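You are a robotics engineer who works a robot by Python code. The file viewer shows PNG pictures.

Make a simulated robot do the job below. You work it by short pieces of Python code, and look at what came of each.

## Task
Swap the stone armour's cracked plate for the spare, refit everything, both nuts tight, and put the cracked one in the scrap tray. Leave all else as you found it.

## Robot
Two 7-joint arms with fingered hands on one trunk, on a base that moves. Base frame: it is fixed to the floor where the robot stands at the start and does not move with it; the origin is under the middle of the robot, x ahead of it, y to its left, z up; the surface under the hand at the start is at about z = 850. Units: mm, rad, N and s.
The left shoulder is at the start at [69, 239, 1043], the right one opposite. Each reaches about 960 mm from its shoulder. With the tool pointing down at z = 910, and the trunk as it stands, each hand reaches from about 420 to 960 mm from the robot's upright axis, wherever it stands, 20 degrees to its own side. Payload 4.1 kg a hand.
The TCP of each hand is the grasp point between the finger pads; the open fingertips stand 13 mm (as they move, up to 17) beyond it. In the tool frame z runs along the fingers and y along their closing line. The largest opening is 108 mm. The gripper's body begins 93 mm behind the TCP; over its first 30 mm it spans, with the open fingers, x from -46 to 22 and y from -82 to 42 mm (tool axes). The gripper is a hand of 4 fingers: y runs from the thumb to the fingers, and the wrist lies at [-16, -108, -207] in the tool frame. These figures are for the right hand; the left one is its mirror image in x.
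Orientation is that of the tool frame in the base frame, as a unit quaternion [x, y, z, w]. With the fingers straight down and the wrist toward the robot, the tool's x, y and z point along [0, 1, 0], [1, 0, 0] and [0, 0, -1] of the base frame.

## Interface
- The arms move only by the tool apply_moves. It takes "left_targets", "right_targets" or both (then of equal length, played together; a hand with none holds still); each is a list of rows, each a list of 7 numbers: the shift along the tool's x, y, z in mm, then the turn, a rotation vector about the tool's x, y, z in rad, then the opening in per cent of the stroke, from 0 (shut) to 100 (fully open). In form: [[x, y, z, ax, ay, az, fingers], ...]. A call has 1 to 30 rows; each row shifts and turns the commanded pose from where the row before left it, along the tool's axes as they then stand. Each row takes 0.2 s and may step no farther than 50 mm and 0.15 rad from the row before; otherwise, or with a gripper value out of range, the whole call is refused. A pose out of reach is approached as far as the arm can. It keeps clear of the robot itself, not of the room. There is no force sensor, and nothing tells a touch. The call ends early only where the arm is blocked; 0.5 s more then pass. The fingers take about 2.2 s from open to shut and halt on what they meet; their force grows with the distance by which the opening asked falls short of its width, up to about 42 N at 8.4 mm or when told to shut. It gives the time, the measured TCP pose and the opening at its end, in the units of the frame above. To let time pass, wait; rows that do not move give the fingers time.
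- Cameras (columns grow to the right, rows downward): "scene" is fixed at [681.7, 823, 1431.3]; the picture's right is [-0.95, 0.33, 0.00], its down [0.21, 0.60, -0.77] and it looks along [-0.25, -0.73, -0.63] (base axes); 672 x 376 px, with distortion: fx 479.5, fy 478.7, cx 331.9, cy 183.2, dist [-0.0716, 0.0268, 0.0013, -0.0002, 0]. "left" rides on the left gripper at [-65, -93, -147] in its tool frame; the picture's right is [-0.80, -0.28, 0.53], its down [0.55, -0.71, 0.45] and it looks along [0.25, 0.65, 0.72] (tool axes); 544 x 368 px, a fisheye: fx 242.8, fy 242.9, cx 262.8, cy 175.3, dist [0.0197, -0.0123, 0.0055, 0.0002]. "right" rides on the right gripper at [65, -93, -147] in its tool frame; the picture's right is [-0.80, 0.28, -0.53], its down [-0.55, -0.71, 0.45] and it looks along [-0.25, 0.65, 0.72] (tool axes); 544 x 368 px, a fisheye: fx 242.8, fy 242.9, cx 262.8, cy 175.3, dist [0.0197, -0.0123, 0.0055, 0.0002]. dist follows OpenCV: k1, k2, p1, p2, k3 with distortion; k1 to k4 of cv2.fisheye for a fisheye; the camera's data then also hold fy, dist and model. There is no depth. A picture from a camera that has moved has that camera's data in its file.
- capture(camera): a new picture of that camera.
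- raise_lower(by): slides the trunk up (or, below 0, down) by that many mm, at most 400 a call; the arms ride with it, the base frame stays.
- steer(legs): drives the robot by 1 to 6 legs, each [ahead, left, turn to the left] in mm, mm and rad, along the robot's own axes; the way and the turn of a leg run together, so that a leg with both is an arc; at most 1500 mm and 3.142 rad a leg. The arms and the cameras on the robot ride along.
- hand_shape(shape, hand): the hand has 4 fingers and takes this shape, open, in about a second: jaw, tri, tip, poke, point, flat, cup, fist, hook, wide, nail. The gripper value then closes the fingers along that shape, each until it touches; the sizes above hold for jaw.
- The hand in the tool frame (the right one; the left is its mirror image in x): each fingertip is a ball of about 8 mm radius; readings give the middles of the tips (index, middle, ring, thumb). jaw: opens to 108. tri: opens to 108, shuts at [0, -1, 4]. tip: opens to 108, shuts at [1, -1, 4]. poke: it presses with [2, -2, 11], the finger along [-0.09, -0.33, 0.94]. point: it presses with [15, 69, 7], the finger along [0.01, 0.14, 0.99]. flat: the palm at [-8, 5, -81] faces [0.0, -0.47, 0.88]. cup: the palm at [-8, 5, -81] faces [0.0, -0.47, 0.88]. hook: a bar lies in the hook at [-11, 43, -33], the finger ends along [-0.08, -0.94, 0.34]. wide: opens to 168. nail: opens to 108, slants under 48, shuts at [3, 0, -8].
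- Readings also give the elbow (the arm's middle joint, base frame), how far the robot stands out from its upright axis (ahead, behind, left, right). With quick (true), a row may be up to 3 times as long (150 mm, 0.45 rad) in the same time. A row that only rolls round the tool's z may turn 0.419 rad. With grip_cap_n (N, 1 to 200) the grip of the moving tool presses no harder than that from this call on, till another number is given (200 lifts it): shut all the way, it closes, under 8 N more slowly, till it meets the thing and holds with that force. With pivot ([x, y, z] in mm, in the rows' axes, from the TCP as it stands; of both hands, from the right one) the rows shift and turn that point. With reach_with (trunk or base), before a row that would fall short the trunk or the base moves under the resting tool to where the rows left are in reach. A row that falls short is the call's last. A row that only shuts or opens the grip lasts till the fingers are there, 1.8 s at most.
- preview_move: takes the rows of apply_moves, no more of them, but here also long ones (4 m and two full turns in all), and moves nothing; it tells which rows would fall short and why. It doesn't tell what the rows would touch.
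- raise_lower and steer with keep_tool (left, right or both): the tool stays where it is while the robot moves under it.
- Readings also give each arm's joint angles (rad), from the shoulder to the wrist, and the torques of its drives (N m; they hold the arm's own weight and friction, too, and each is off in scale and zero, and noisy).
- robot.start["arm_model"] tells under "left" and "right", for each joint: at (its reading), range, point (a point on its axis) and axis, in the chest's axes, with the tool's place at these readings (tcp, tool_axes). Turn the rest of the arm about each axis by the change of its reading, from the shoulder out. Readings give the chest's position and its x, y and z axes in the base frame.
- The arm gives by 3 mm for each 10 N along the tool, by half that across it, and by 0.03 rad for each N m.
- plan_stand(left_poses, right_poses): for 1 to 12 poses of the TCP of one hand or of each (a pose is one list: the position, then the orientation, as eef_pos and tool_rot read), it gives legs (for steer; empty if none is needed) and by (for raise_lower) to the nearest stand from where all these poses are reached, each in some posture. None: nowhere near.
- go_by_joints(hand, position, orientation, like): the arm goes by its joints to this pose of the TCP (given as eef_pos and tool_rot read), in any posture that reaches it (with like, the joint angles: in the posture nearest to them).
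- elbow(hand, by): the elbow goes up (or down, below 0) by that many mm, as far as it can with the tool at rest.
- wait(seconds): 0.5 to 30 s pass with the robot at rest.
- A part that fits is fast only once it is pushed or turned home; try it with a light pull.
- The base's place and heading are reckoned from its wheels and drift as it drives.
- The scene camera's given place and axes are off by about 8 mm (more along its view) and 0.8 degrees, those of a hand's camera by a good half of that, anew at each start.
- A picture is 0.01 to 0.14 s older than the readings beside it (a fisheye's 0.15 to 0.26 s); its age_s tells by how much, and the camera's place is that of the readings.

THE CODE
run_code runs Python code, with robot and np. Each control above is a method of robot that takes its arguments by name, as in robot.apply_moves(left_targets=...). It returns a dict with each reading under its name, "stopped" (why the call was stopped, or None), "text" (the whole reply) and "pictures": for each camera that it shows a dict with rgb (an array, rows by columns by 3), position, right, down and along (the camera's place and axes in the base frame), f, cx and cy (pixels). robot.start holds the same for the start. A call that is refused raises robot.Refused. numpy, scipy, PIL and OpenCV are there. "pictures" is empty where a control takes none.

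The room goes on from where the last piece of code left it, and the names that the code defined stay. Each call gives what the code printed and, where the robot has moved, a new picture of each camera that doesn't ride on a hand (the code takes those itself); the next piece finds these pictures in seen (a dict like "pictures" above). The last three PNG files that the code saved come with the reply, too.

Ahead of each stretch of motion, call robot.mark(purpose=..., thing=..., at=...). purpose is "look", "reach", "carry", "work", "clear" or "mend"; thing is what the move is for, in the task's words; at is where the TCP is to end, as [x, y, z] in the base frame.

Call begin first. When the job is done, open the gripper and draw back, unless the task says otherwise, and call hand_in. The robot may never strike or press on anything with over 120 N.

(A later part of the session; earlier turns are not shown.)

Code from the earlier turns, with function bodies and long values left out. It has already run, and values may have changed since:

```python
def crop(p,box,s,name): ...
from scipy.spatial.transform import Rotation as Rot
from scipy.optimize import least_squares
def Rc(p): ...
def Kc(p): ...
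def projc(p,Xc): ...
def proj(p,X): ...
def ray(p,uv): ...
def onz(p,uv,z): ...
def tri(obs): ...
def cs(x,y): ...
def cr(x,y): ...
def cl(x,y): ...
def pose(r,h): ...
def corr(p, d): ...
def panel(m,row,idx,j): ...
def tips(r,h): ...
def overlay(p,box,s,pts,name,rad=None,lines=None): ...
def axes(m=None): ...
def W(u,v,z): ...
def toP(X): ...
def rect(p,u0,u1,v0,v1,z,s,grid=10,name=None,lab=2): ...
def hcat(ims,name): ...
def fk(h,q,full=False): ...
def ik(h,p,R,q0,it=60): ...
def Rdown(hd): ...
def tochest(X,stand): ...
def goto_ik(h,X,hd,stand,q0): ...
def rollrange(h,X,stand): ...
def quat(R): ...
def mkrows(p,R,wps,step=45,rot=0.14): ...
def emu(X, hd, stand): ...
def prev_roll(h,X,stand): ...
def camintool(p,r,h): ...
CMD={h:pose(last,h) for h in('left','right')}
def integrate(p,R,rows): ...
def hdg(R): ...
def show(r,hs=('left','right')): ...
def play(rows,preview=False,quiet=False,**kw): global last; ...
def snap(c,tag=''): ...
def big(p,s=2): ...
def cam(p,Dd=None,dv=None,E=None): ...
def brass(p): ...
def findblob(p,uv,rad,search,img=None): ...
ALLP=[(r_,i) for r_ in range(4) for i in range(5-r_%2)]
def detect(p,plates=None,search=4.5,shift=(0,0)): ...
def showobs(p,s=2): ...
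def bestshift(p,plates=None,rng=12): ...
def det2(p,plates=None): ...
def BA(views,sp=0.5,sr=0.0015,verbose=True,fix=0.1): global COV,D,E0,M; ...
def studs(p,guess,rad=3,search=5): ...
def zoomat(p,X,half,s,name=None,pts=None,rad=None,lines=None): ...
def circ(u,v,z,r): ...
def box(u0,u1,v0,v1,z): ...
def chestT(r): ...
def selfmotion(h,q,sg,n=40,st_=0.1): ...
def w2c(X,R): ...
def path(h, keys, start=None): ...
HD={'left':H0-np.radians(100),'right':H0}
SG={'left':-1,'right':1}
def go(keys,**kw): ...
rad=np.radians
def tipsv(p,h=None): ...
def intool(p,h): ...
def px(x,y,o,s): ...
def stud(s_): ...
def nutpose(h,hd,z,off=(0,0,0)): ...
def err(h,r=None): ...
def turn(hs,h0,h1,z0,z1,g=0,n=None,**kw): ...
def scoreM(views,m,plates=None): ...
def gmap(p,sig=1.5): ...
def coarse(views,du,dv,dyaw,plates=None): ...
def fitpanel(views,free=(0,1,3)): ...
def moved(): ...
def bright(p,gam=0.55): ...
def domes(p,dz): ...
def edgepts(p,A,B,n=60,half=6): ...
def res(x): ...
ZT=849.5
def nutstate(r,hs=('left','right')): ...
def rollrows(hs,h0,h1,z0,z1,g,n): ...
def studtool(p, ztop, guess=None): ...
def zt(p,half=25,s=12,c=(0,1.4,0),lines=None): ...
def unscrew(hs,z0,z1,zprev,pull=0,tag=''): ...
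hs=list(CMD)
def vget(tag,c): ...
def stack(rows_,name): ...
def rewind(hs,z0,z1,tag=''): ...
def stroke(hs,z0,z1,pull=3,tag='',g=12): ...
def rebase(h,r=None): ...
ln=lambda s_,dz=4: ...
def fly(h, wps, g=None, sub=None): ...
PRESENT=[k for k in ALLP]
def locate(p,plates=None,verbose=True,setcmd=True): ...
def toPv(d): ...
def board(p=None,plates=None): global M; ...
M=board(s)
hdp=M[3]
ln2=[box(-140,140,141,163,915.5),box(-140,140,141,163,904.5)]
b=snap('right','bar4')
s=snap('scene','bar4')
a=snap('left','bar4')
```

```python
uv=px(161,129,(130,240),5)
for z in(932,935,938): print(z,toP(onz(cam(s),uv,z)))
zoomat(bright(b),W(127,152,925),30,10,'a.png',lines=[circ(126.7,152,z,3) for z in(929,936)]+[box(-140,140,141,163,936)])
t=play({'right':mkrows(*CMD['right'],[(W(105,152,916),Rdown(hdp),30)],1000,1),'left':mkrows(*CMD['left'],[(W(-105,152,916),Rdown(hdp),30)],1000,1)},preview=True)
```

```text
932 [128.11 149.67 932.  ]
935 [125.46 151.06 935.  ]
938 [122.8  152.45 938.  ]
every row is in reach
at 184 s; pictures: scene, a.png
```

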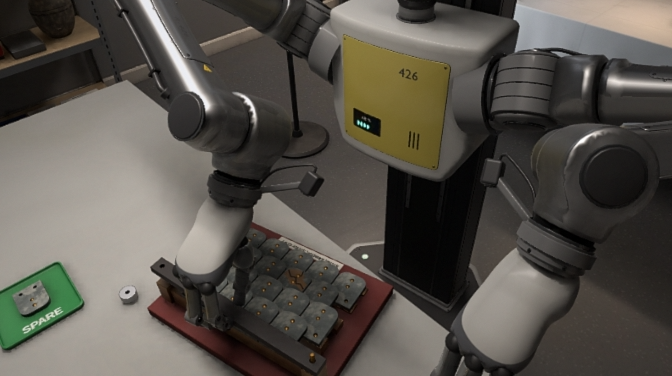

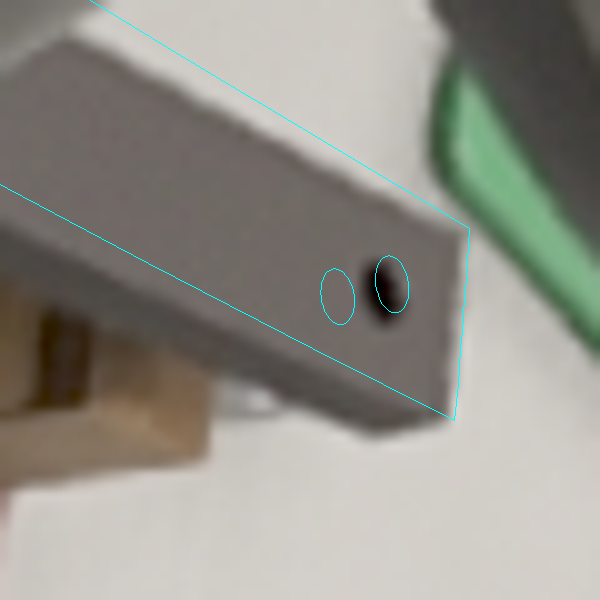

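```python
robot.mark(purpose='mend',thing='clamp bar',at=W(0,151.7,916).tolist())
r=go({'right':[(W(0,151.7,915),hdp,13,4)]},quiet=True)
r=play({'right':[[0,0,0,0,0,0,33]]},quiet=True)
a=snap('left','x'); locate(a)
robot.mark(purpose='reach',thing='clamp bar',at=W(103,152,914).tolist())
k={'right':[(W(5,152,935),hdp,33,1),(W(60,152,945),hdp,33,2),(W(103,152,940),hdp,33,2),(W(103,152,930),hdp,33,1)],
   'left':[(W(-260,120,975),hdp-rad(9),33,1),(W(-180,145,965),hdp-rad(3),33,2),(W(-110,152,955),hdp,33,2),(W(-103,152,934),hdp,33,1)]}
r=go(k)
a=snap('left','bar5'); b=snap('right','bar5'); s=snap('scene','bar5'); locate(a); locate(b); board(s)
hcat([zoomat(bright(a),W(-110,152,912),50,6,pts=domes(a,0),rad=8,lines=ln2),zoomat(bright(b),W(110,152,912),50,6,pts=domes(b,0),rad=8,lines=ln2)],'a.png')
```

```text
left true P [-298.59  112.85  979.73] rot(u,v,z) deg [-0.41  0.8  -0.53] dv [ 1.42  0.29 -0.07  0.2   0.11  0.05] n 22 rms 0.12 sd [0.43 0.37 0.73] vs cmd [1.6 3.2 4.7]
t=188.4 right: P[107.1 150.8 928.7] hd -0.3 err [ 1.7 -3.9 -1.3] [ 0.35  0.47 -0.25] w 35.7 elbow [ 747.  -28. 1298.] q [2.155, 0.859, -1.936, 1.859, -1.696, 0.895, -1.723] stop None
    tips [[10.3, 24.4, 4.1], [-9.6, 25.6, 3.3]] [-2.5, -27.4, 3.5] tau [23.46, 3.27, 7.13, -2.68, 0.42, -0.04, 0.07]
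t=188.4 left: P[-104.2  148.5  935.7] hd 0.3 err [-3.4 -1.3  1.7] [-0.1   0.05  0.26] w 35.8 elbow [ 268.  619. 1282.] q [2.14, 1.175, -2.068, 2.419, 1.079, -1.086, 1.918] stop None
    tips [[-9.8, 24.6, 3.2], [8.7, 26.9, 4.1]] [2.4, -26.8, 2.7] tau [17.15, 1.97, 7.97, -2.94, -1.28, -0.08, 0.07]
left true P [-104.6   150.09  934.2 ] rot(u,v,z) deg [0.23 0.11 0.26] dv [ 0.92  1.33 -1.5   0.33 -0.16 -0.  ] n 26 rms 0.14 sd [0.14 0.13 0.37] vs cmd [-1.6 -1.9  0.2]
right true P [105.27 151.93 929.38] rot(u,v,z) deg [ 0.38  0.49 -0.34] dv [-0.28  2.1   0.68  0.27 -0.46 -0.09] n 22 rms 0.15 sd [0.15 0.13 0.44] vs cmd [ 2.3 -0.1 -0.6]
board shift [-0.09  0.  ] 0.06 18
at 188 s; pictures: scene, a.png
```

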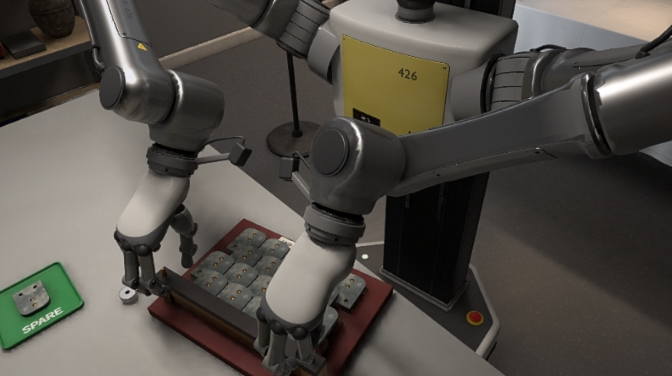

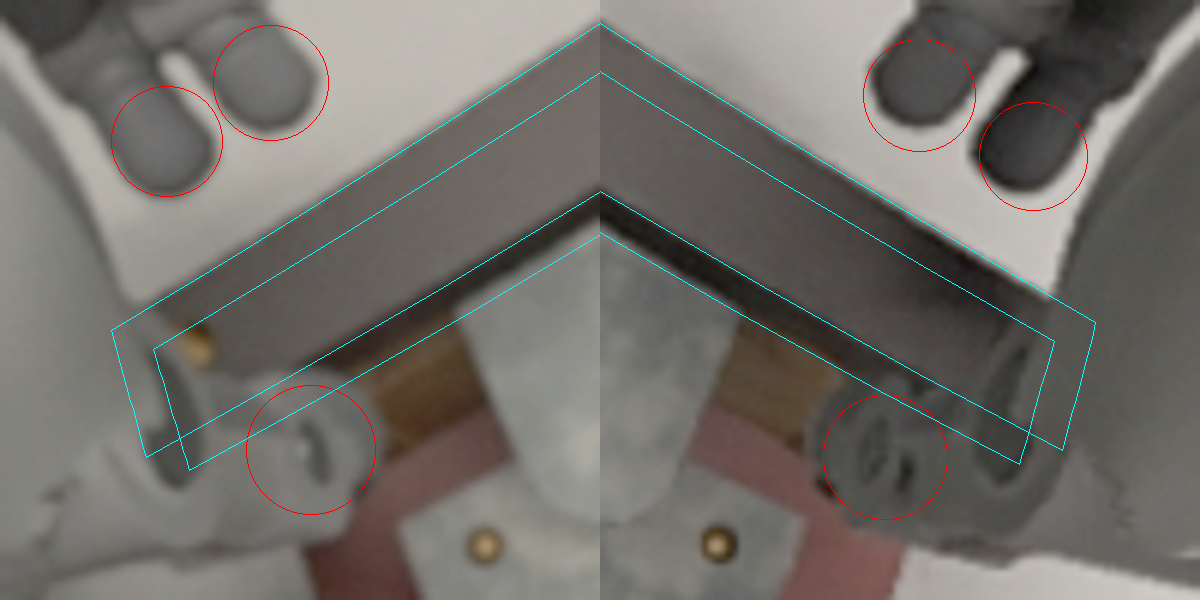

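```python
r=go({h:[(W(SG[h]*104,152,921),hdp,31,1),(W(SG[h]*104,152,915.5),hdp,29,2)] for h in hs},quiet=True)
r=play({h:[[0,0,0,0,0,0,13]] for h in hs},grip_cap_n=12)
a=snap('left','bar6'); b=snap('right','bar6'); BARG={'left':locate(a),'right':locate(b)}
robot.mark(purpose='carry',thing='clamp bar',at=W(104,250,862).tolist())
r=go({h:[(CMD[h][0]+[0,0,16],hdp,13,4),(CMD[h][0]+[0,0,38],hdp,13,3)] for h in hs})
a=snap('left','bar7'); b=snap('right','bar7'); s=snap('scene','bar7'); locate(a); locate(b); board(s)
crop(bright(s,.7),(100,200,370,376),4,'b.png'); big(bright(b,.7)).save('a.png')
```

```text
t=191.0 left: P[-103.7  152.   915.2] hd -0.3 err [ 0.2 -0.3 -0.3] [-0.31 -0.11 -0.25] w 19.3 elbow [ 275.  623. 1270.] q [2.087, 1.161, -2.075, 2.414, 1.014, -1.08, 1.943] stop None
    tips [[-10.0, 16.0, 4.1], [8.8, 16.1, 4.4]] [-0.4, -16.4, 2.0] tau [17.88, 2.05, 7.86, -1.07, -1.06, 0.15, 0.06]
t=191.0 right: P[104.2 152.1 915.5] hd 0.3 err [ 0.2 -0.1 -0. ] [-0.22  0.61  0.26] w 18.1 elbow [ 748.  -18. 1294.] q [2.135, 0.841, -1.939, 1.855, -1.716, 0.888, -1.712] stop None
    tips [[9.7, 17.3, 5.0], [-9.7, 16.7, 3.9]] [0.2, -16.3, 2.5] tau [24.46, 4.24, 7.81, -1.33, 0.45, -0.16, 0.09]
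left true P [-103.28  152.85  915.4 ] rot(u,v,z) deg [ 0.06 -0.06 -0.32] dv [ 0.9   0.25  0.2   0.29  0.03 -0.07] n 24 rms 0.15 sd [0.1  0.08 0.34] vs cmd [ 0.7  0.8 -0.1]
right true P [103.67 152.1  915.83] rot(u,v,z) deg [-0.04  0.13  0.12] dv [-0.35  0.44  0.33  0.29 -0.5  -0.14] n 22 rms 0.15 sd [0.1  0.1  0.39] vs cmd [-0.3  0.1  0.3]
t=192.9 left: P[-103.2  151.5  953.7] hd 0.2 err [-1.  -0.9  0.3] [-0.26 -0.01  0.16] w 17.5 elbow [ 261.  613. 1290.] q [2.173, 1.18, -2.053, 2.398, 1.143, -1.082, 1.874] stop None
    tips [[-10.1, 15.2, 3.8], [9.1, 14.1, 3.9]] [1.0, -18.4, 2.9] tau [17.18, 1.4, 7.75, -3.26, -1.33, -0.34, 0.12]
t=192.9 right: P[104.2 152.1 953.7] hd 0.3 err [ 0.4 -0.4 -0.1] [-0.11  0.56  0.26] w 19.0 elbow [ 746.  -34. 1302.] q [2.171, 0.878, -1.908, 1.833, -1.63, 0.927, -1.806] stop None
    tips [[10.2, 17.0, 4.0], [-9.7, 16.7, 3.9]] [0.2, -16.3, 2.5] tau [23.34, 3.66, 7.74, -2.36, 0.43, -0.08, 0.02]
left true P [-103.23  153.25  952.58] rot(u,v,z) deg [ 0.17 -0.1   0.19] dv [ 1.35  1.16 -1.12  0.28 -0.19  0.04] n 26 rms 0.13 sd [0.2  0.2  0.42] vs cmd [ 0.1  0.4 -0.8]
right true P [104.03 151.79 954.04] rot(u,v,z) deg [-0.08  0.22  0.14] dv [-0.37 -0.04  0.34  0.24 -0.36 -0.12] n 26 rms 0.13 sd [0.22 0.2  0.44] vs cmd [ 0.4 -0.3  0.2]
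board shift [-0.14  0.02] 0.06 12
at 193 s; pictures: scene, b.png, a.png
```

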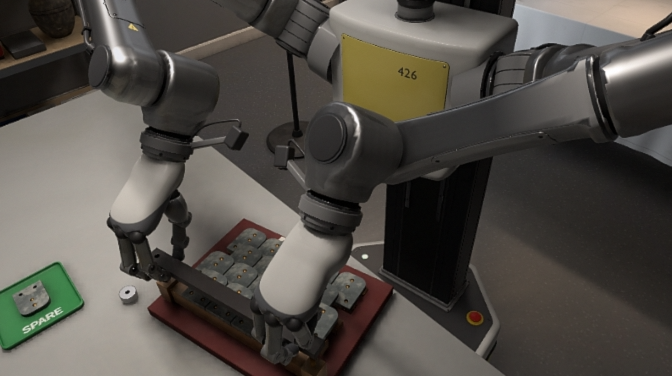

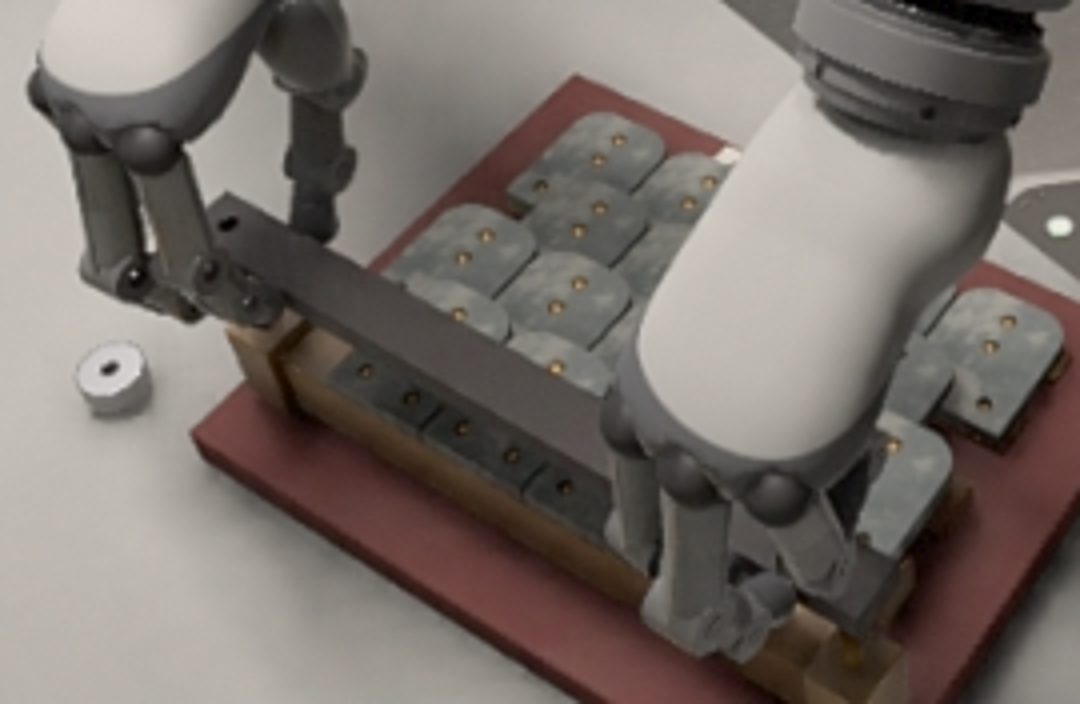

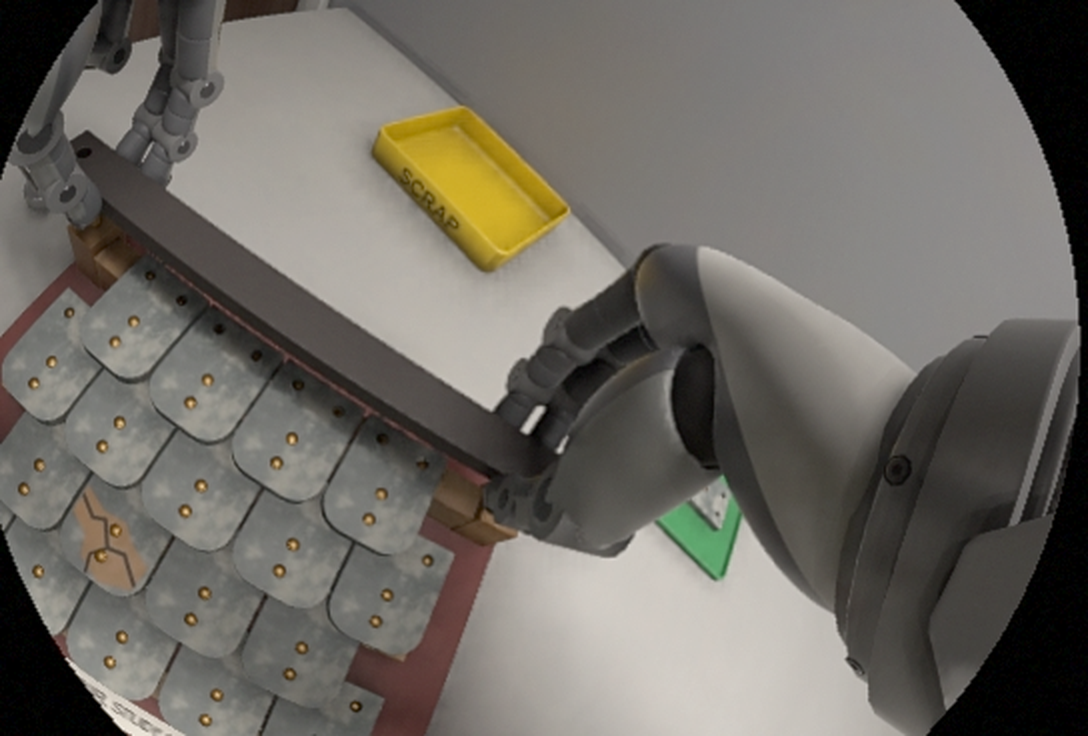

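```python
r=go({h:[(W(SG[h]*104,205,950),hdp,13,2),(W(SG[h]*104,245,925),hdp,13,1),(W(SG[h]*104,250,880),hdp,13,2),(W(SG[h]*104,250,861),hdp,13,4)] for h in hs})
robot.mark(purpose='clear',thing='clamp bar',at=W(104,250,900).tolist())
r=play({h:[[0,0,0,0,0,0,33]] for h in hs})
BARP={h:(snap(h,'bardown'),CMD[h]) for h in hs}
def pc(k): # centre of a plate's top face in panel coordinates
    return np.array([M[4]*(k[1]+.5*(k[0]%2)-2),M[5]*k[0]+17.0,M[2]+M[6]*k[0]-0.6])
c=pc((3,2)); print(c)
robot.mark(purpose='reach',thing='top-row plate 3',at=W(c[0],c[1],c[2]+4).tolist())
k={'right':[(W(104,250,895),hdp,33,1),(W(100,240,940),hdp,45,2),(W(60,185,955),hdp,62,2),(W(c[0],c[1]+4,950),hdp,62,2),(W(c[0],c[1],935),hdp,62,1)],
   'left':[(W(-104,250,895),hdp,33,1),(W(-115,245,945),hdp,33,2),(W(-200,190,965),hdp-rad(8),33,3),(W(-270,130,975),hdp-rad(20),33,2)]}
r=go(k)
a=snap('left','p0'); b=snap('right','p0'); s=snap('scene','p0'); locate(a); locate(b); board(s)
big(bright(b,.7)).save('a.png'); big(bright(a,.7)).save('b.png')
```

```text
t=195.2 left: P[-103.4  248.6  863.2] hd 0.2 err [-0.7 -1.4  2.2] [-0.2  -0.16  0.16] w 18.2 elbow [ 325.  631. 1230.] q [1.923, 1.04, -2.087, 2.103, 0.951, -0.941, 1.852] stop None
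    tips [[-10.1, 15.2, 3.8], [10.8, 14.8, 3.8]] [1.0, -18.4, 2.9] tau [19.75, 2.97, 6.82, -1.51, -0.48, 0.12, 0.0]
t=195.2 right: P[103. 250. 863.] hd 0.2 err [-0.6  0.8  2. ] [-0.1   0.05  0.16] w 19.7 elbow [ 771.   35. 1238.] q [1.965, 0.702, -1.95, 1.517, -1.696, 0.794, -1.902] stop None
    tips [[10.1, 16.0, 4.0], [-10.2, 17.2, 4.0]] [0.2, -16.3, 2.5] tau [24.74, 5.46, 5.93, -0.72, 0.63, 0.15, -0.02]
t=197.3 left: P[-103.1  249.1  862.7] hd 0.3 err [-0.2 -1.3  1.7] [-0.15 -0.31  0.26] w 34.3 elbow [ 326.  630. 1226.] q [1.92, 1.04, -2.087, 2.103, 0.946, -0.941, 1.857] stop None
    tips [[-8.8, 23.0, 4.4], [8.9, 24.9, 2.8]] [1.1, -21.2, 2.1] tau [19.4, 3.95, 7.26, -0.99, -0.52, 0.16, -0.05]
t=197.3 right: P[103.3 249.9 863.1] hd 0.2 err [-0.5  0.5  2.1] [-0.1   0.05  0.16] w 35.8 elbow [ 771.   35. 1238.] q [1.967, 0.702, -1.951, 1.517, -1.698, 0.794, -1.901] stop None
    tips [[9.9, 25.3, 3.5], [-9.5, 26.4, 3.8]] [-2.2, -25.8, 4.2] tau [25.14, 4.25, 6.59, -0.8, 0.52, -0.09, 0.01]
[ 22.97 130.93 903.48]
t=199.4 right: P[ 22.6 130.4 936.8] hd 0.2 err [-0.7 -0.   1.8] [-0.31  0.15  0.16] w 68.0 elbow [ 716.   40. 1314.] q [2.206, 0.675, -1.878, 1.812, -1.649, 0.962, -1.607] stop None
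    tips [[9.2, 40.2, 4.3], [-9.8, 40.9, 4.9]] [-3.9, -41.2, 3.3] tau [23.69, 5.74, 6.84, -2.32, 0.39, -0.07, -0.01]
t=199.4 left: P[-272.   131.2  974.5] hd -20.0 err [-0.4  2.3 -0.5] [-0.11 -0.35  0.04] w 35.3 elbow [  54.  634. 1218.] q [2.232, 1.761, -2.135, 2.423, 1.342, -0.876, 0.934] stop None
    tips [[-9.0, 24.7, 3.7], [8.7, 26.1, 4.6]] [2.7, -26.8, 3.0] tau [11.56, -5.62, 9.36, -2.48, -1.24, 0.49, 0.01]
left true P [-270.49  134.52  974.18] rot(u,v,z) deg [ 0.34 -0.4   0.73] dv [ 3.58  0.9  -0.32  0.01 -0.17  0.69] n 30 rms 0.10 sd [0.32 0.23 0.58] vs cmd [-0.5  4.5 -0.8]
right true P [ 21.18 129.85 939.  ] rot(u,v,z) deg [ 0.2  -0.44  0.17] dv [-1.31  0.73  2.2   0.09 -0.58  0.02] n 26 rms 0.11 sd [0.16 0.14 0.25] vs cmd [-1.8 -1.1  4. ]
board shift [ 0.01 -0.02] -0.02 28
at 199 s; pictures: scene, a.png, b.png
```

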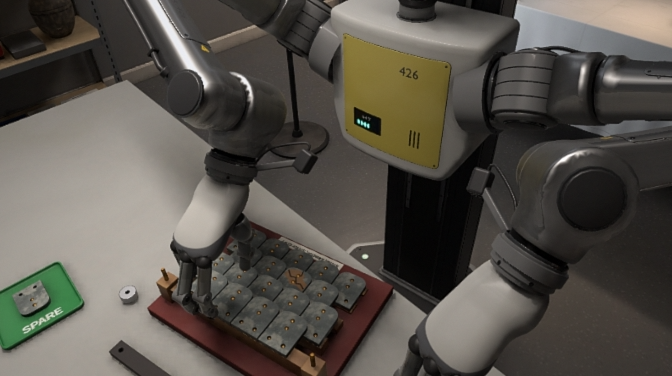

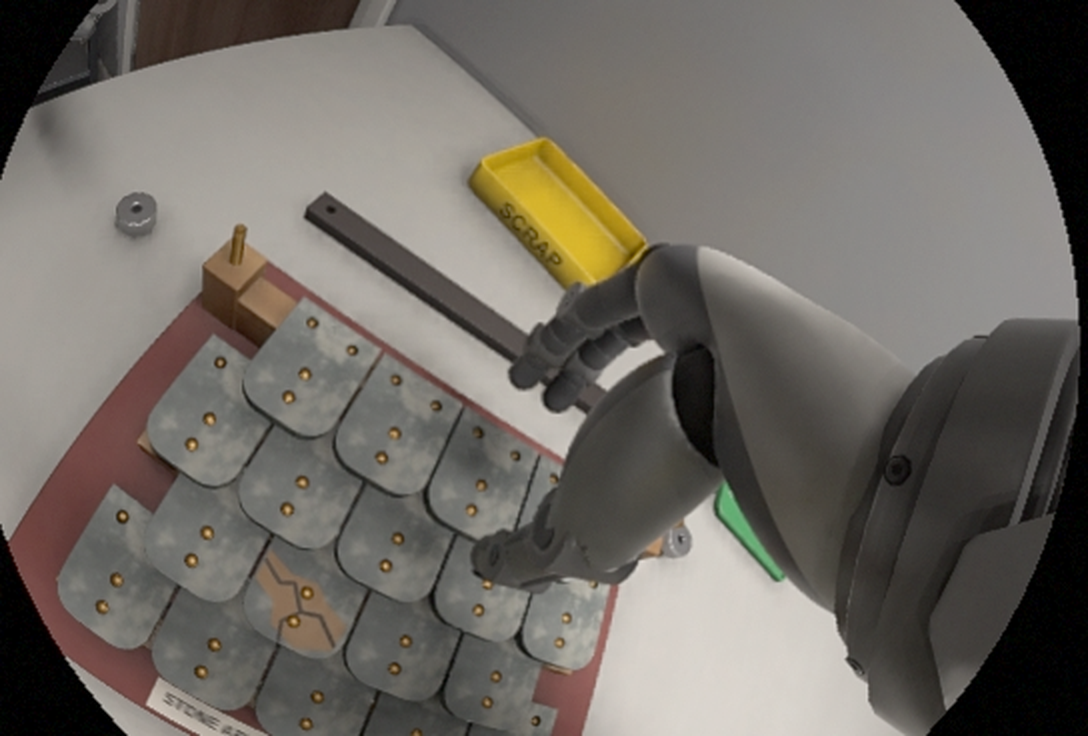

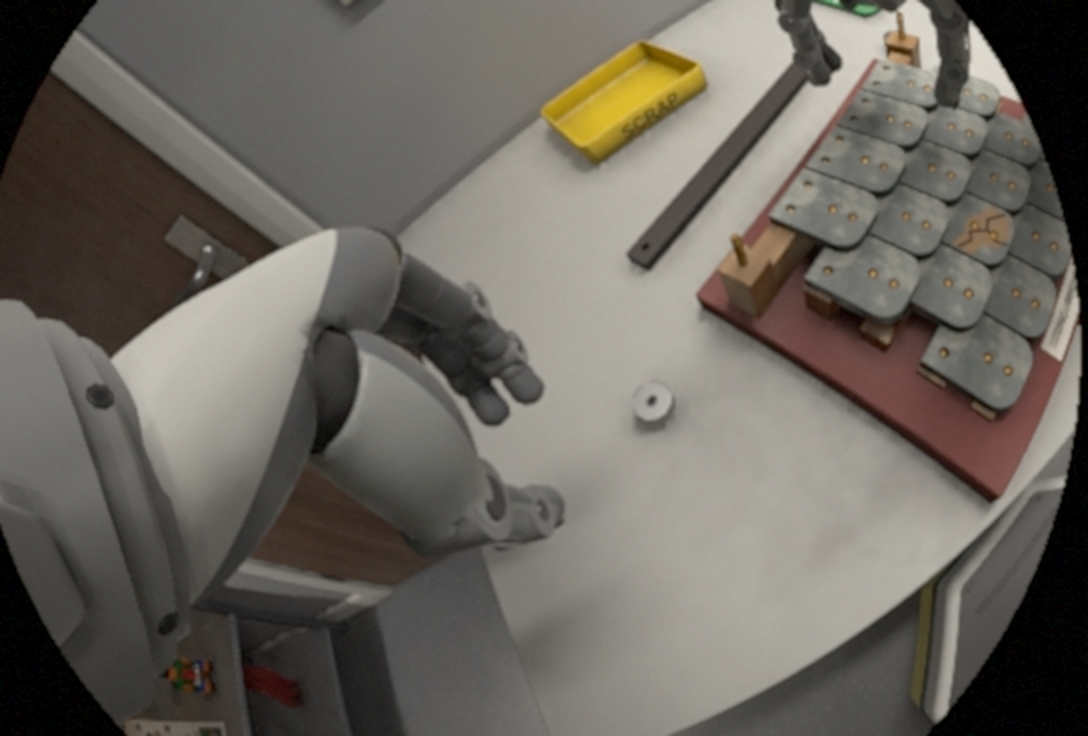

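```python
def outline(u,v,z,yaw=0,rc=14):
    pts=[(-22,28),(22,28)]+[(22-rc+rc*np.cos(t),-28+rc+rc*np.sin(t)) for t in np.linspace(0,-np.pi/2,8)]+[(-22+rc+rc*np.cos(t),-28+rc+rc*np.sin(t)) for t in np.linspace(-np.pi/2,-np.pi,8)]+[(-22,28)]
    pts=np.array(pts); pts=np.concatenate([np.linspace(pts[i],pts[i+1],4) for i in range(len(pts)-1)]); c_,s_=np.cos(yaw),np.sin(yaw)
    return np.array([W(u+x*c_-y*s_,v+x*s_+y*c_,z) for x,y in pts])
rect(cam(bright(b,.7)),-100,55,92,172,903.5,9,5,'a.png')
rect(cam(bright(s,.7)),-100,55,92,172,903.5,9,5,'b.png')
c0=pc((3,0)); lines=[outline(*c0),outline(c0[0],c0[1],c0[2]-7.5)]
hcat([zoomat(bright(a,.7),W(*c0),40,8,lines=lines),zoomat(bright(s,.7),W(*c0),40,8,lines=lines)],'c.png')
```

```text
at 199 s; pictures: a.png, b.png, c.png
```

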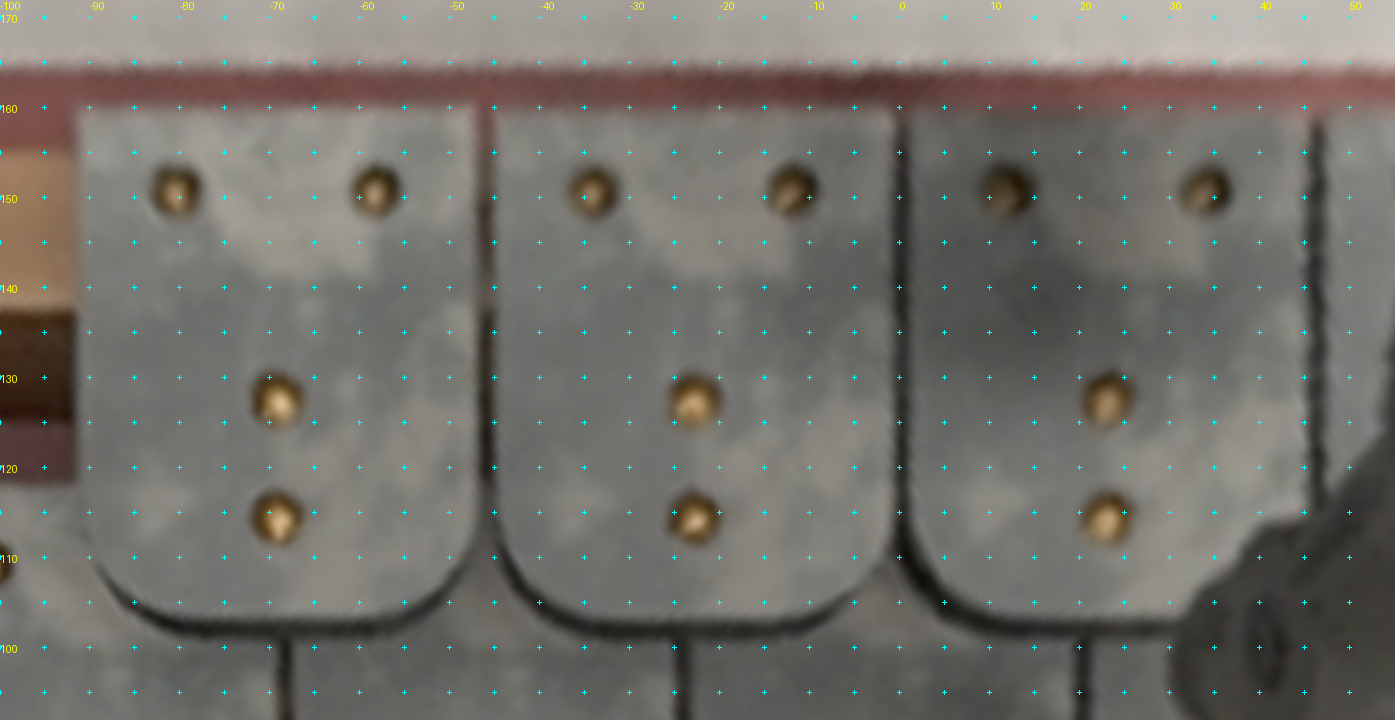

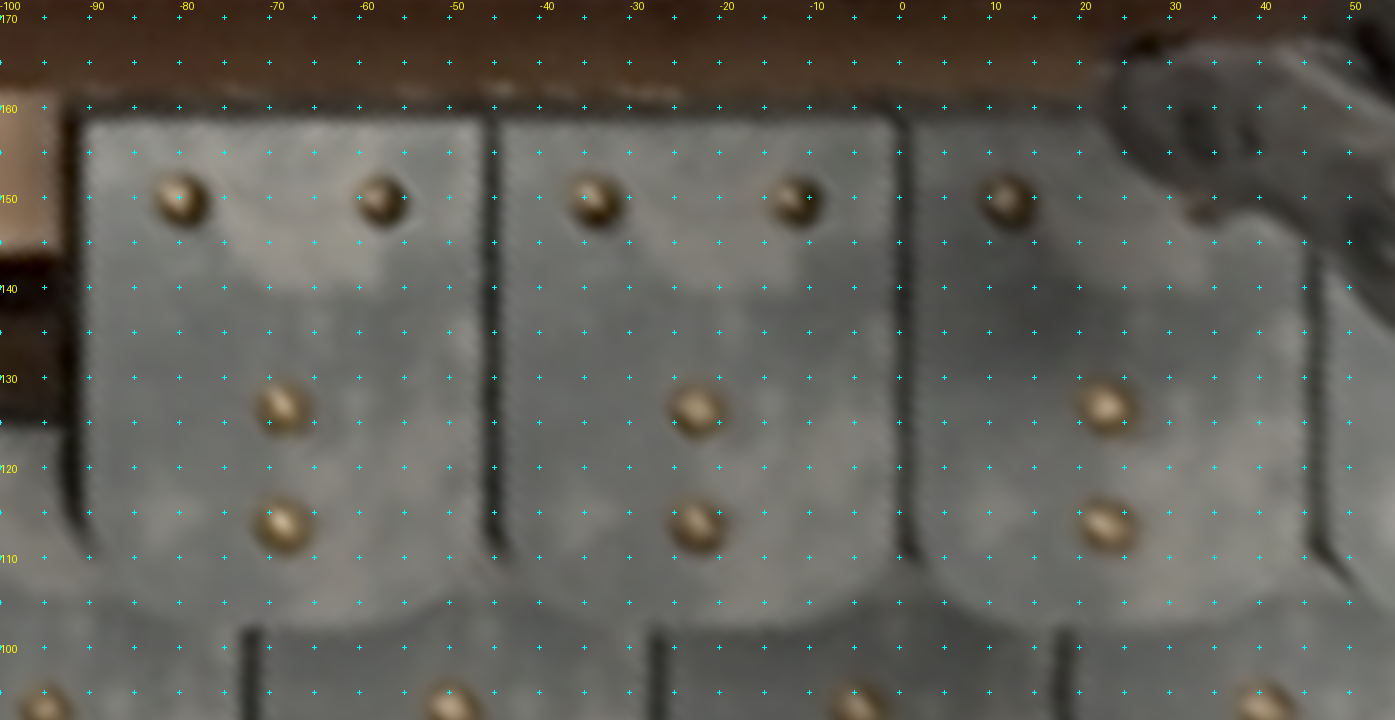

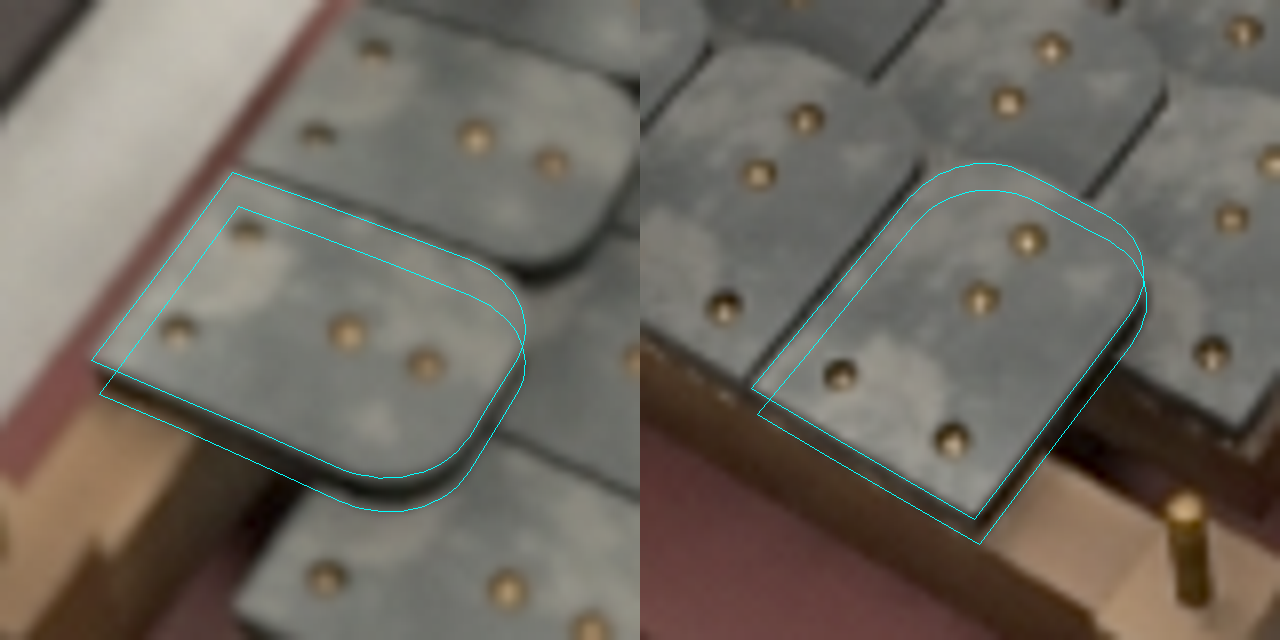

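```python
def pc(k): return np.array([M[4]*(k[1]+.5*(k[0]%2)-2),M[5]*k[0]+17.1,M[2]+M[6]*k[0]+0.2])
REF={'scene':s,'right':b,'left':a}
c=pc((3,2))
r=go({'right':[(W(c[0],c[1],c[2]+12),hdp,62,2),(W(c[0],c[1],c[2]+2.6),hdp,61,3)]})
b=snap('right','p1'); locate(b)
r=play({'right':[[0,0,0,0,0,0,46]]},grip_cap_n=8)
b2=snap('right','p2'); locate(b2); a=snap('left','p2'); s=snap('scene','p2')
print(toP(domes(b2,0)+b2['dv'][:3]))
lines=[outline(*c)]
hcat([zoomat(bright(b),W(*c),60,6,pts=domes(b,0)+b['dv'][:3],rad=8,lines=lines),zoomat(bright(b2),W(*c),60,6,pts=domes(b2,0)+b2['dv'][:3],rad=8,lines=lines)],'a.png')
hcat([zoomat(bright(a),W(*c),45,7),zoomat(bright(s),W(*c),45,7)],'b.png')
```

```text
t=200.8 right: P[ 24.3 133.  906.2] hd -0.3 err [ 2.4  0.2 -0.7] [-0.74  1.11 -0.25] w 65.5 elbow [ 720.   52. 1303.] q [2.176, 0.644, -1.908, 1.812, -1.681, 0.929, -1.562] stop None
    tips [[9.2, 40.2, 4.3], [-9.8, 40.9, 4.9]] [-3.1, -40.5, 1.2] tau [18.19, 3.24, 4.81, 0.46, 0.69, -0.22, 0.03]
right true P [ 23.76 132.04 907.98] rot(u,v,z) deg [-0.82 -0.02 -0.31] dv [-1.08 -0.19  1.78  0.21 -0.49 -0.06] n 22 rms 0.13 sd [0.07 0.07 0.22] vs cmd [0.8 1.  1.1]
t=202.9 right: P[ 24.6 131.7 907.5] hd -0.4 err [ 0.3 -0.8 -0.5] [-0.21  0.75 -0.05] w 52.8 elbow [ 722.   53. 1300.] q [2.175, 0.646, -1.908, 1.806, -1.674, 0.93, -1.569] stop None
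    tips [[10.1, 32.6, 4.1], [-9.2, 33.4, 3.9]] [-2.9, -36.6, 2.8] tau [18.6, 2.5, 3.88, 1.64, 0.49, 0.11, 0.0]
right true P [ 23.27 132.08 908.16] rot(u,v,z) deg [-1.1   0.16 -0.32] dv [-0.57  1.22  0.66  0.17 -0.41  0.03] n 26 rms 0.27 sd [0.07 0.07 0.23] vs cmd [-0.5  0.   0.2]
[[ 13.35 164.62 903.24]
 [ 32.65 165.3  903.32]
 [ 25.93  95.4  906.32]]
at 203 s; pictures: scene, a.png, b.png
```

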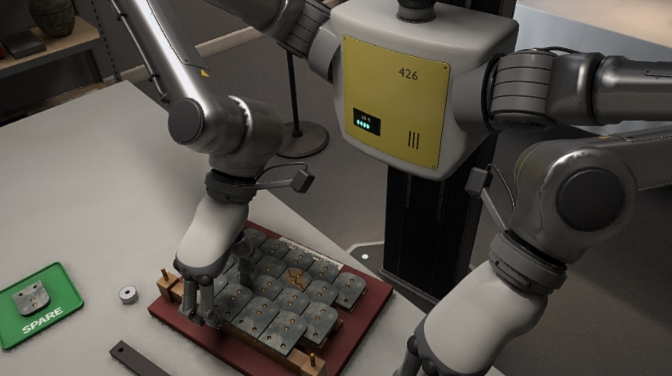

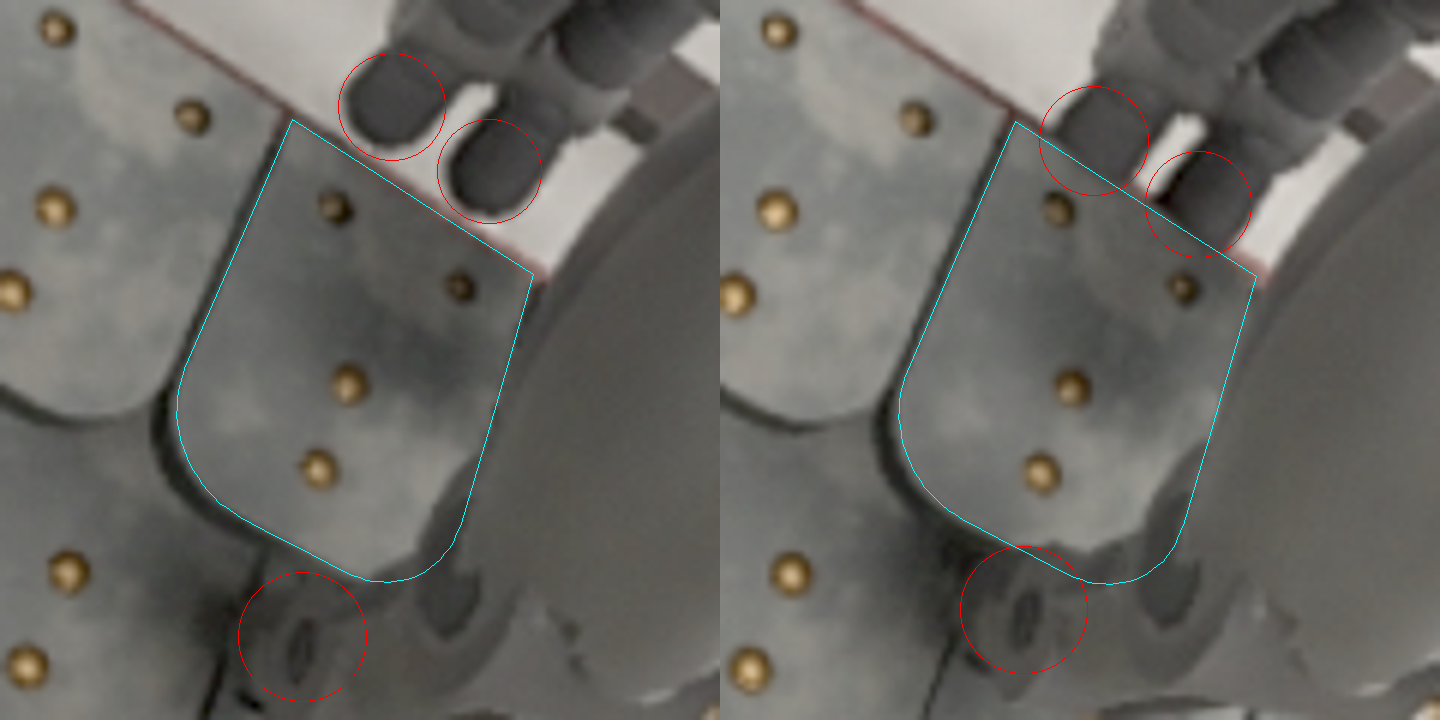

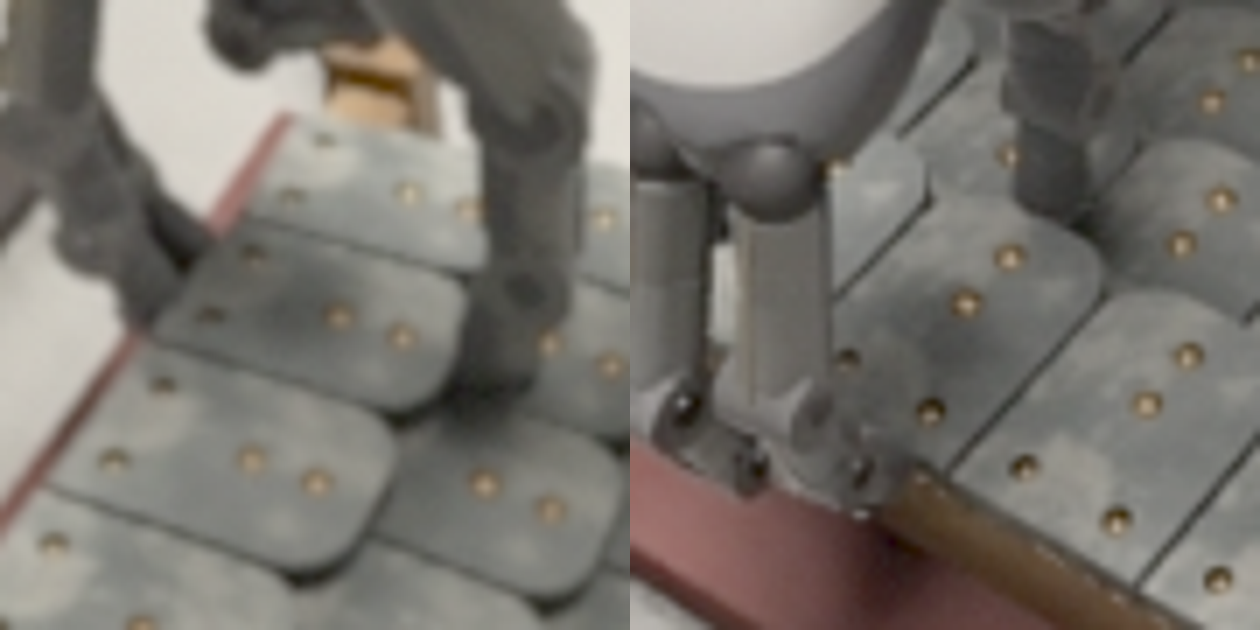

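```python
robot.mark(purpose='carry',thing='top-row plate 3',at=W(215,60,862).tolist())
r=go({'right':[(W(c[0],c[1]+0.3,c[2]+3.5+8),hdp,46,3),(W(c[0],c[1]+0.3,c[2]+3.5+18),hdp,46,2)]})
PRESENT.remove((3,2))
b3=snap('right','p3'); locate(b3); a=snap('left','p3'); s=snap('scene','p3')
hcat([zt(b2,60,6,c=(0,0,4)),zt(b3,60,6,c=(0,0,4))],'a.png')
hcat([zoomat(bright(a),W(*c),45,7),zoomat(bright(s),W(*c),45,7)],'b.png')
```

```text
t=204.4 right: P[ 23.2 131.8 920.3] hd 0.2 err [ 0.5  0.1 -5.5] [ 0.26 -0.25  0.16] w 50.8 elbow [ 715.   47. 1307.] q [2.203, 0.656, -1.899, 1.831, -1.695, 0.942, -1.546] stop None
    tips [[9.5, 32.4, 3.4], [-8.8, 32.1, 3.9]] [-4.1, -36.4, 2.7] tau [23.23, 6.36, 6.72, -2.54, 0.2, 0.08, 0.08]
right true P [ 22.9  130.49 920.1 ] rot(u,v,z) deg [ 0.69 -0.18  0.04] dv [-1.23 -0.6  -0.2   0.04 -0.39 -0.12] n 24 rms 0.29 sd [0.11 0.11 0.27] vs cmd [-0.1 -0.8 -5.7]
at 204 s; pictures: scene, a.png, b.png
```

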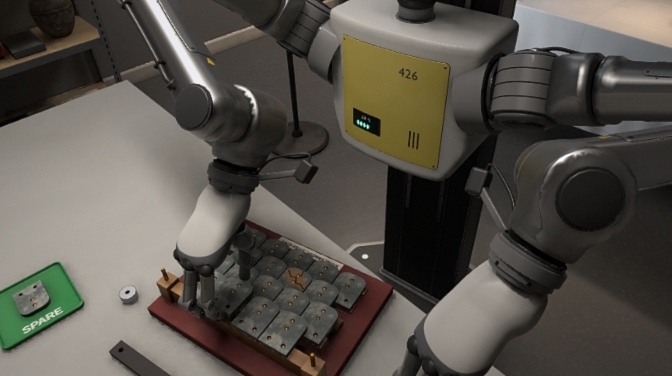

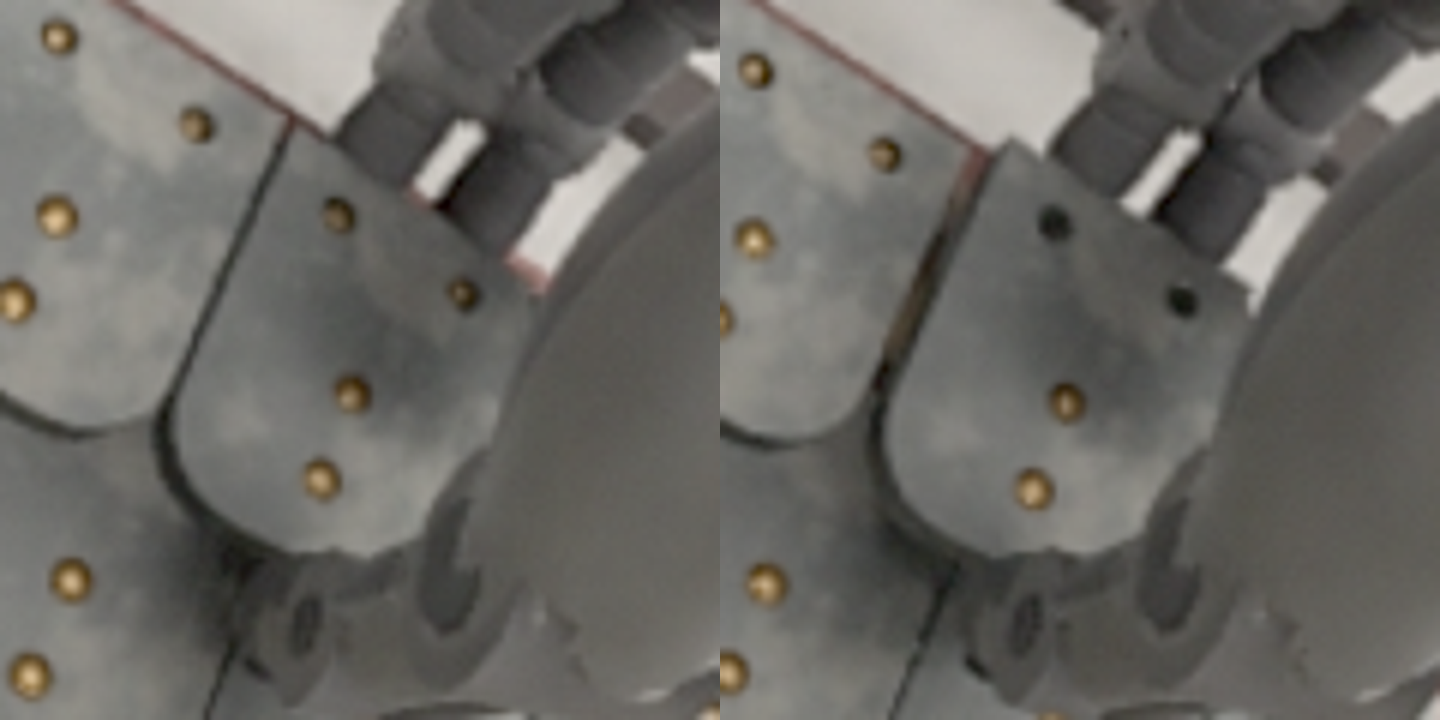

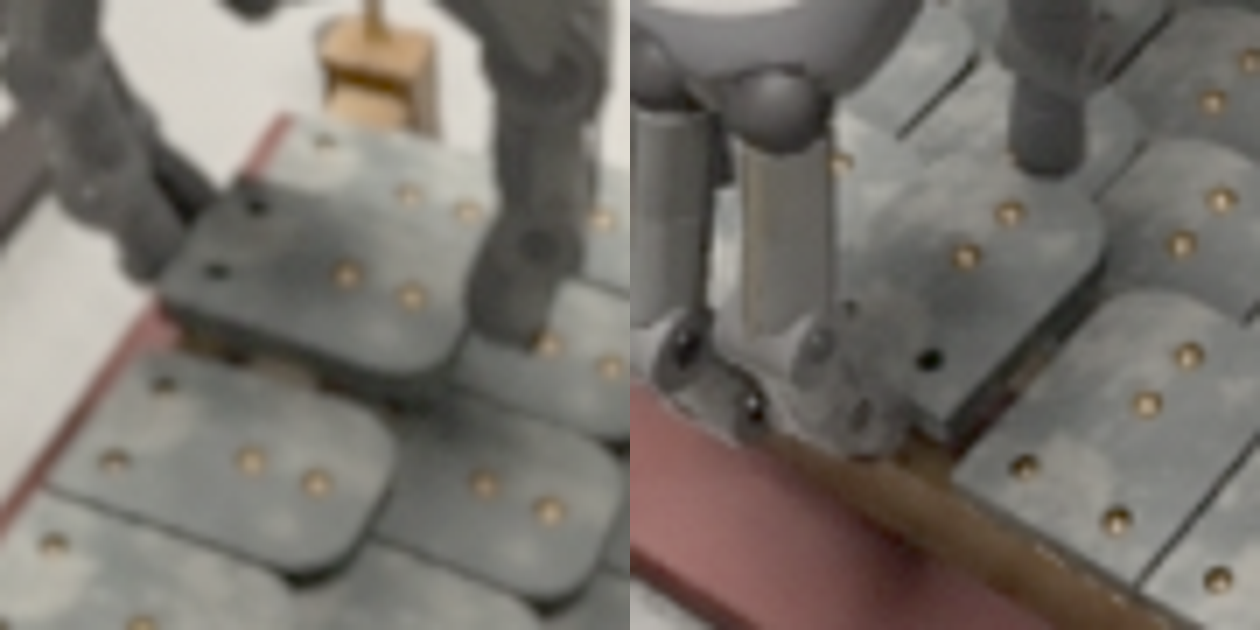

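```python
PK={(3,2):(200,85),(3,1):(256,85),(3,0):(312,85),(2,2):(368,85),(2,1):(424,85)}
def smooth(h,pts,hd1,g,step=42,g1=None,gfrom=0.0):
    # flowing path from the commanded pose through pts (world); evenly stepped along a rounded polyline
    P_=[CMD[h][0]]+[np.array(p) for p in pts]
    for it in range(3):
        Q=[P_[0]]
        for i in range(len(P_)-1):
            a_,b_=P_[i],P_[i+1]; L=np.linalg.norm(b_-a_); f=min(.25,18/max(L,1e-6)/(it+1))
            if i>0: Q.append(a_+(b_-a_)*f)
            if i<len(P_)-2: Q.append(b_-(b_-a_)*f)
        P_=Q+[P_[-1]]
    P_=np.array(P_); dl=np.linalg.norm(np.diff(P_,axis=0)*[1,1,1.7],axis=1); S_=np.r_[0,np.cumsum(dl)]
    n=int(max(np.ceil(S_[-1]/step),np.ceil(abs(hd1-HD[h])/0.135),1)); g1=g if g1 is None else g1
    out=[]
    for i in range(1,n+1):
        f=i/n; X=np.array([np.interp(f*S_[-1],S_,P_[:,j]) for j in range(3)])
        out.append((X,HD[h]+(hd1-HD[h])*f,g+(g1-g)*np.clip((f-gfrom)/0.4,0,1),1))
    return out
PARKED={}
def park(k):
    u,v=PK[k]; p0=toP(CMD['right'][0])
    robot.mark(purpose='carry',thing=f'plate {k[1]+1} of row {k[0]+1}',at=W(u,v,ZT+13).tolist())
    ks=smooth('right',[W(p0[0],p0[1],955),W(max(175,u-45),v+3,955),W(u,v,900),W(u,v,ZT+24)],hdp,46)
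    r=go({'right':ks},quiet=True)
    dz=pose(r,'right')[0][2]-(ZT+12.6)
    r=go({'right':[(CMD['right'][0]-[0,0,dz],hdp,46,3)]})
    pb=snap('right','down')
    robot.mark(purpose='clear',thing=f'plate {k[1]+1} of row {k[0]+1}',at=W(u,v,ZT+60).tolist())
    r=play({'right':[[0,0,0,0,0,0,61]]},quiet=True)
    PARKED[k]=dict(cmd=CMD['right'],rd=r,held=pb,view=snap('right','parked'))
def above(k,dz=26):
    c=pc(k); p0=toP(CMD['right'][0])
    robot.mark(purpose='reach',thing=f'plate {k[1]+1} of row {k[0]+1}',at=W(c[0],c[1],c[2]+4).tolist())
    ks=smooth('right',[W(p0[0],p0[1],900),W(max(175,p0[0]-45),p0[1]+3,955),W(c[0],c[1],955),W(c[0],c[1],c[2]+dz)],hdp,61)
    r=go({'right':ks},quiet=True); b=snap('right','above'); locate(b); return b
park((3,2)); b=above((3,1)); s=snap('scene','x'); board(s)
hcat([zt(PARKED[(3,2)]['held'],60,5,c=(0,0,4)),zt(PARKED[(3,2)]['view'],60,5,c=(0,0,4))],'a.png'); big(bright(b,.7)).save('b.png')
```

```text
t=207.4 right: P[202.3  84.6 862.6] hd 0.3 err [ 1.1 -2.1 -1.1] [0.15 0.31 0.26] w 48.2 elbow [ 768. -110. 1273.] q [2.08, 1.084, -2.035, 2.157, -1.991, 0.857, -1.567] stop None
    tips [[9.5, 31.4, 5.8], [-8.8, 32.1, 3.9]] [-3.9, -33.0, 3.2] tau [20.08, 0.35, 6.76, -0.18, 0.3, 0.08, 0.06]
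right true P [-22.88 131.43 928.97] rot(u,v,z) deg [-0.42 -0.19 -0.01] dv [ 1.18  0.89 -0.23 -0.46 -0.15 -0.01] n 18 rms 0.22 sd [0.18 0.12 0.34] vs cmd [ 0.1  0.4 -1.3]
board shift [ 0.1  -0.07] -0.04 16
at 211 s; pictures: scene, a.png, b.png
```

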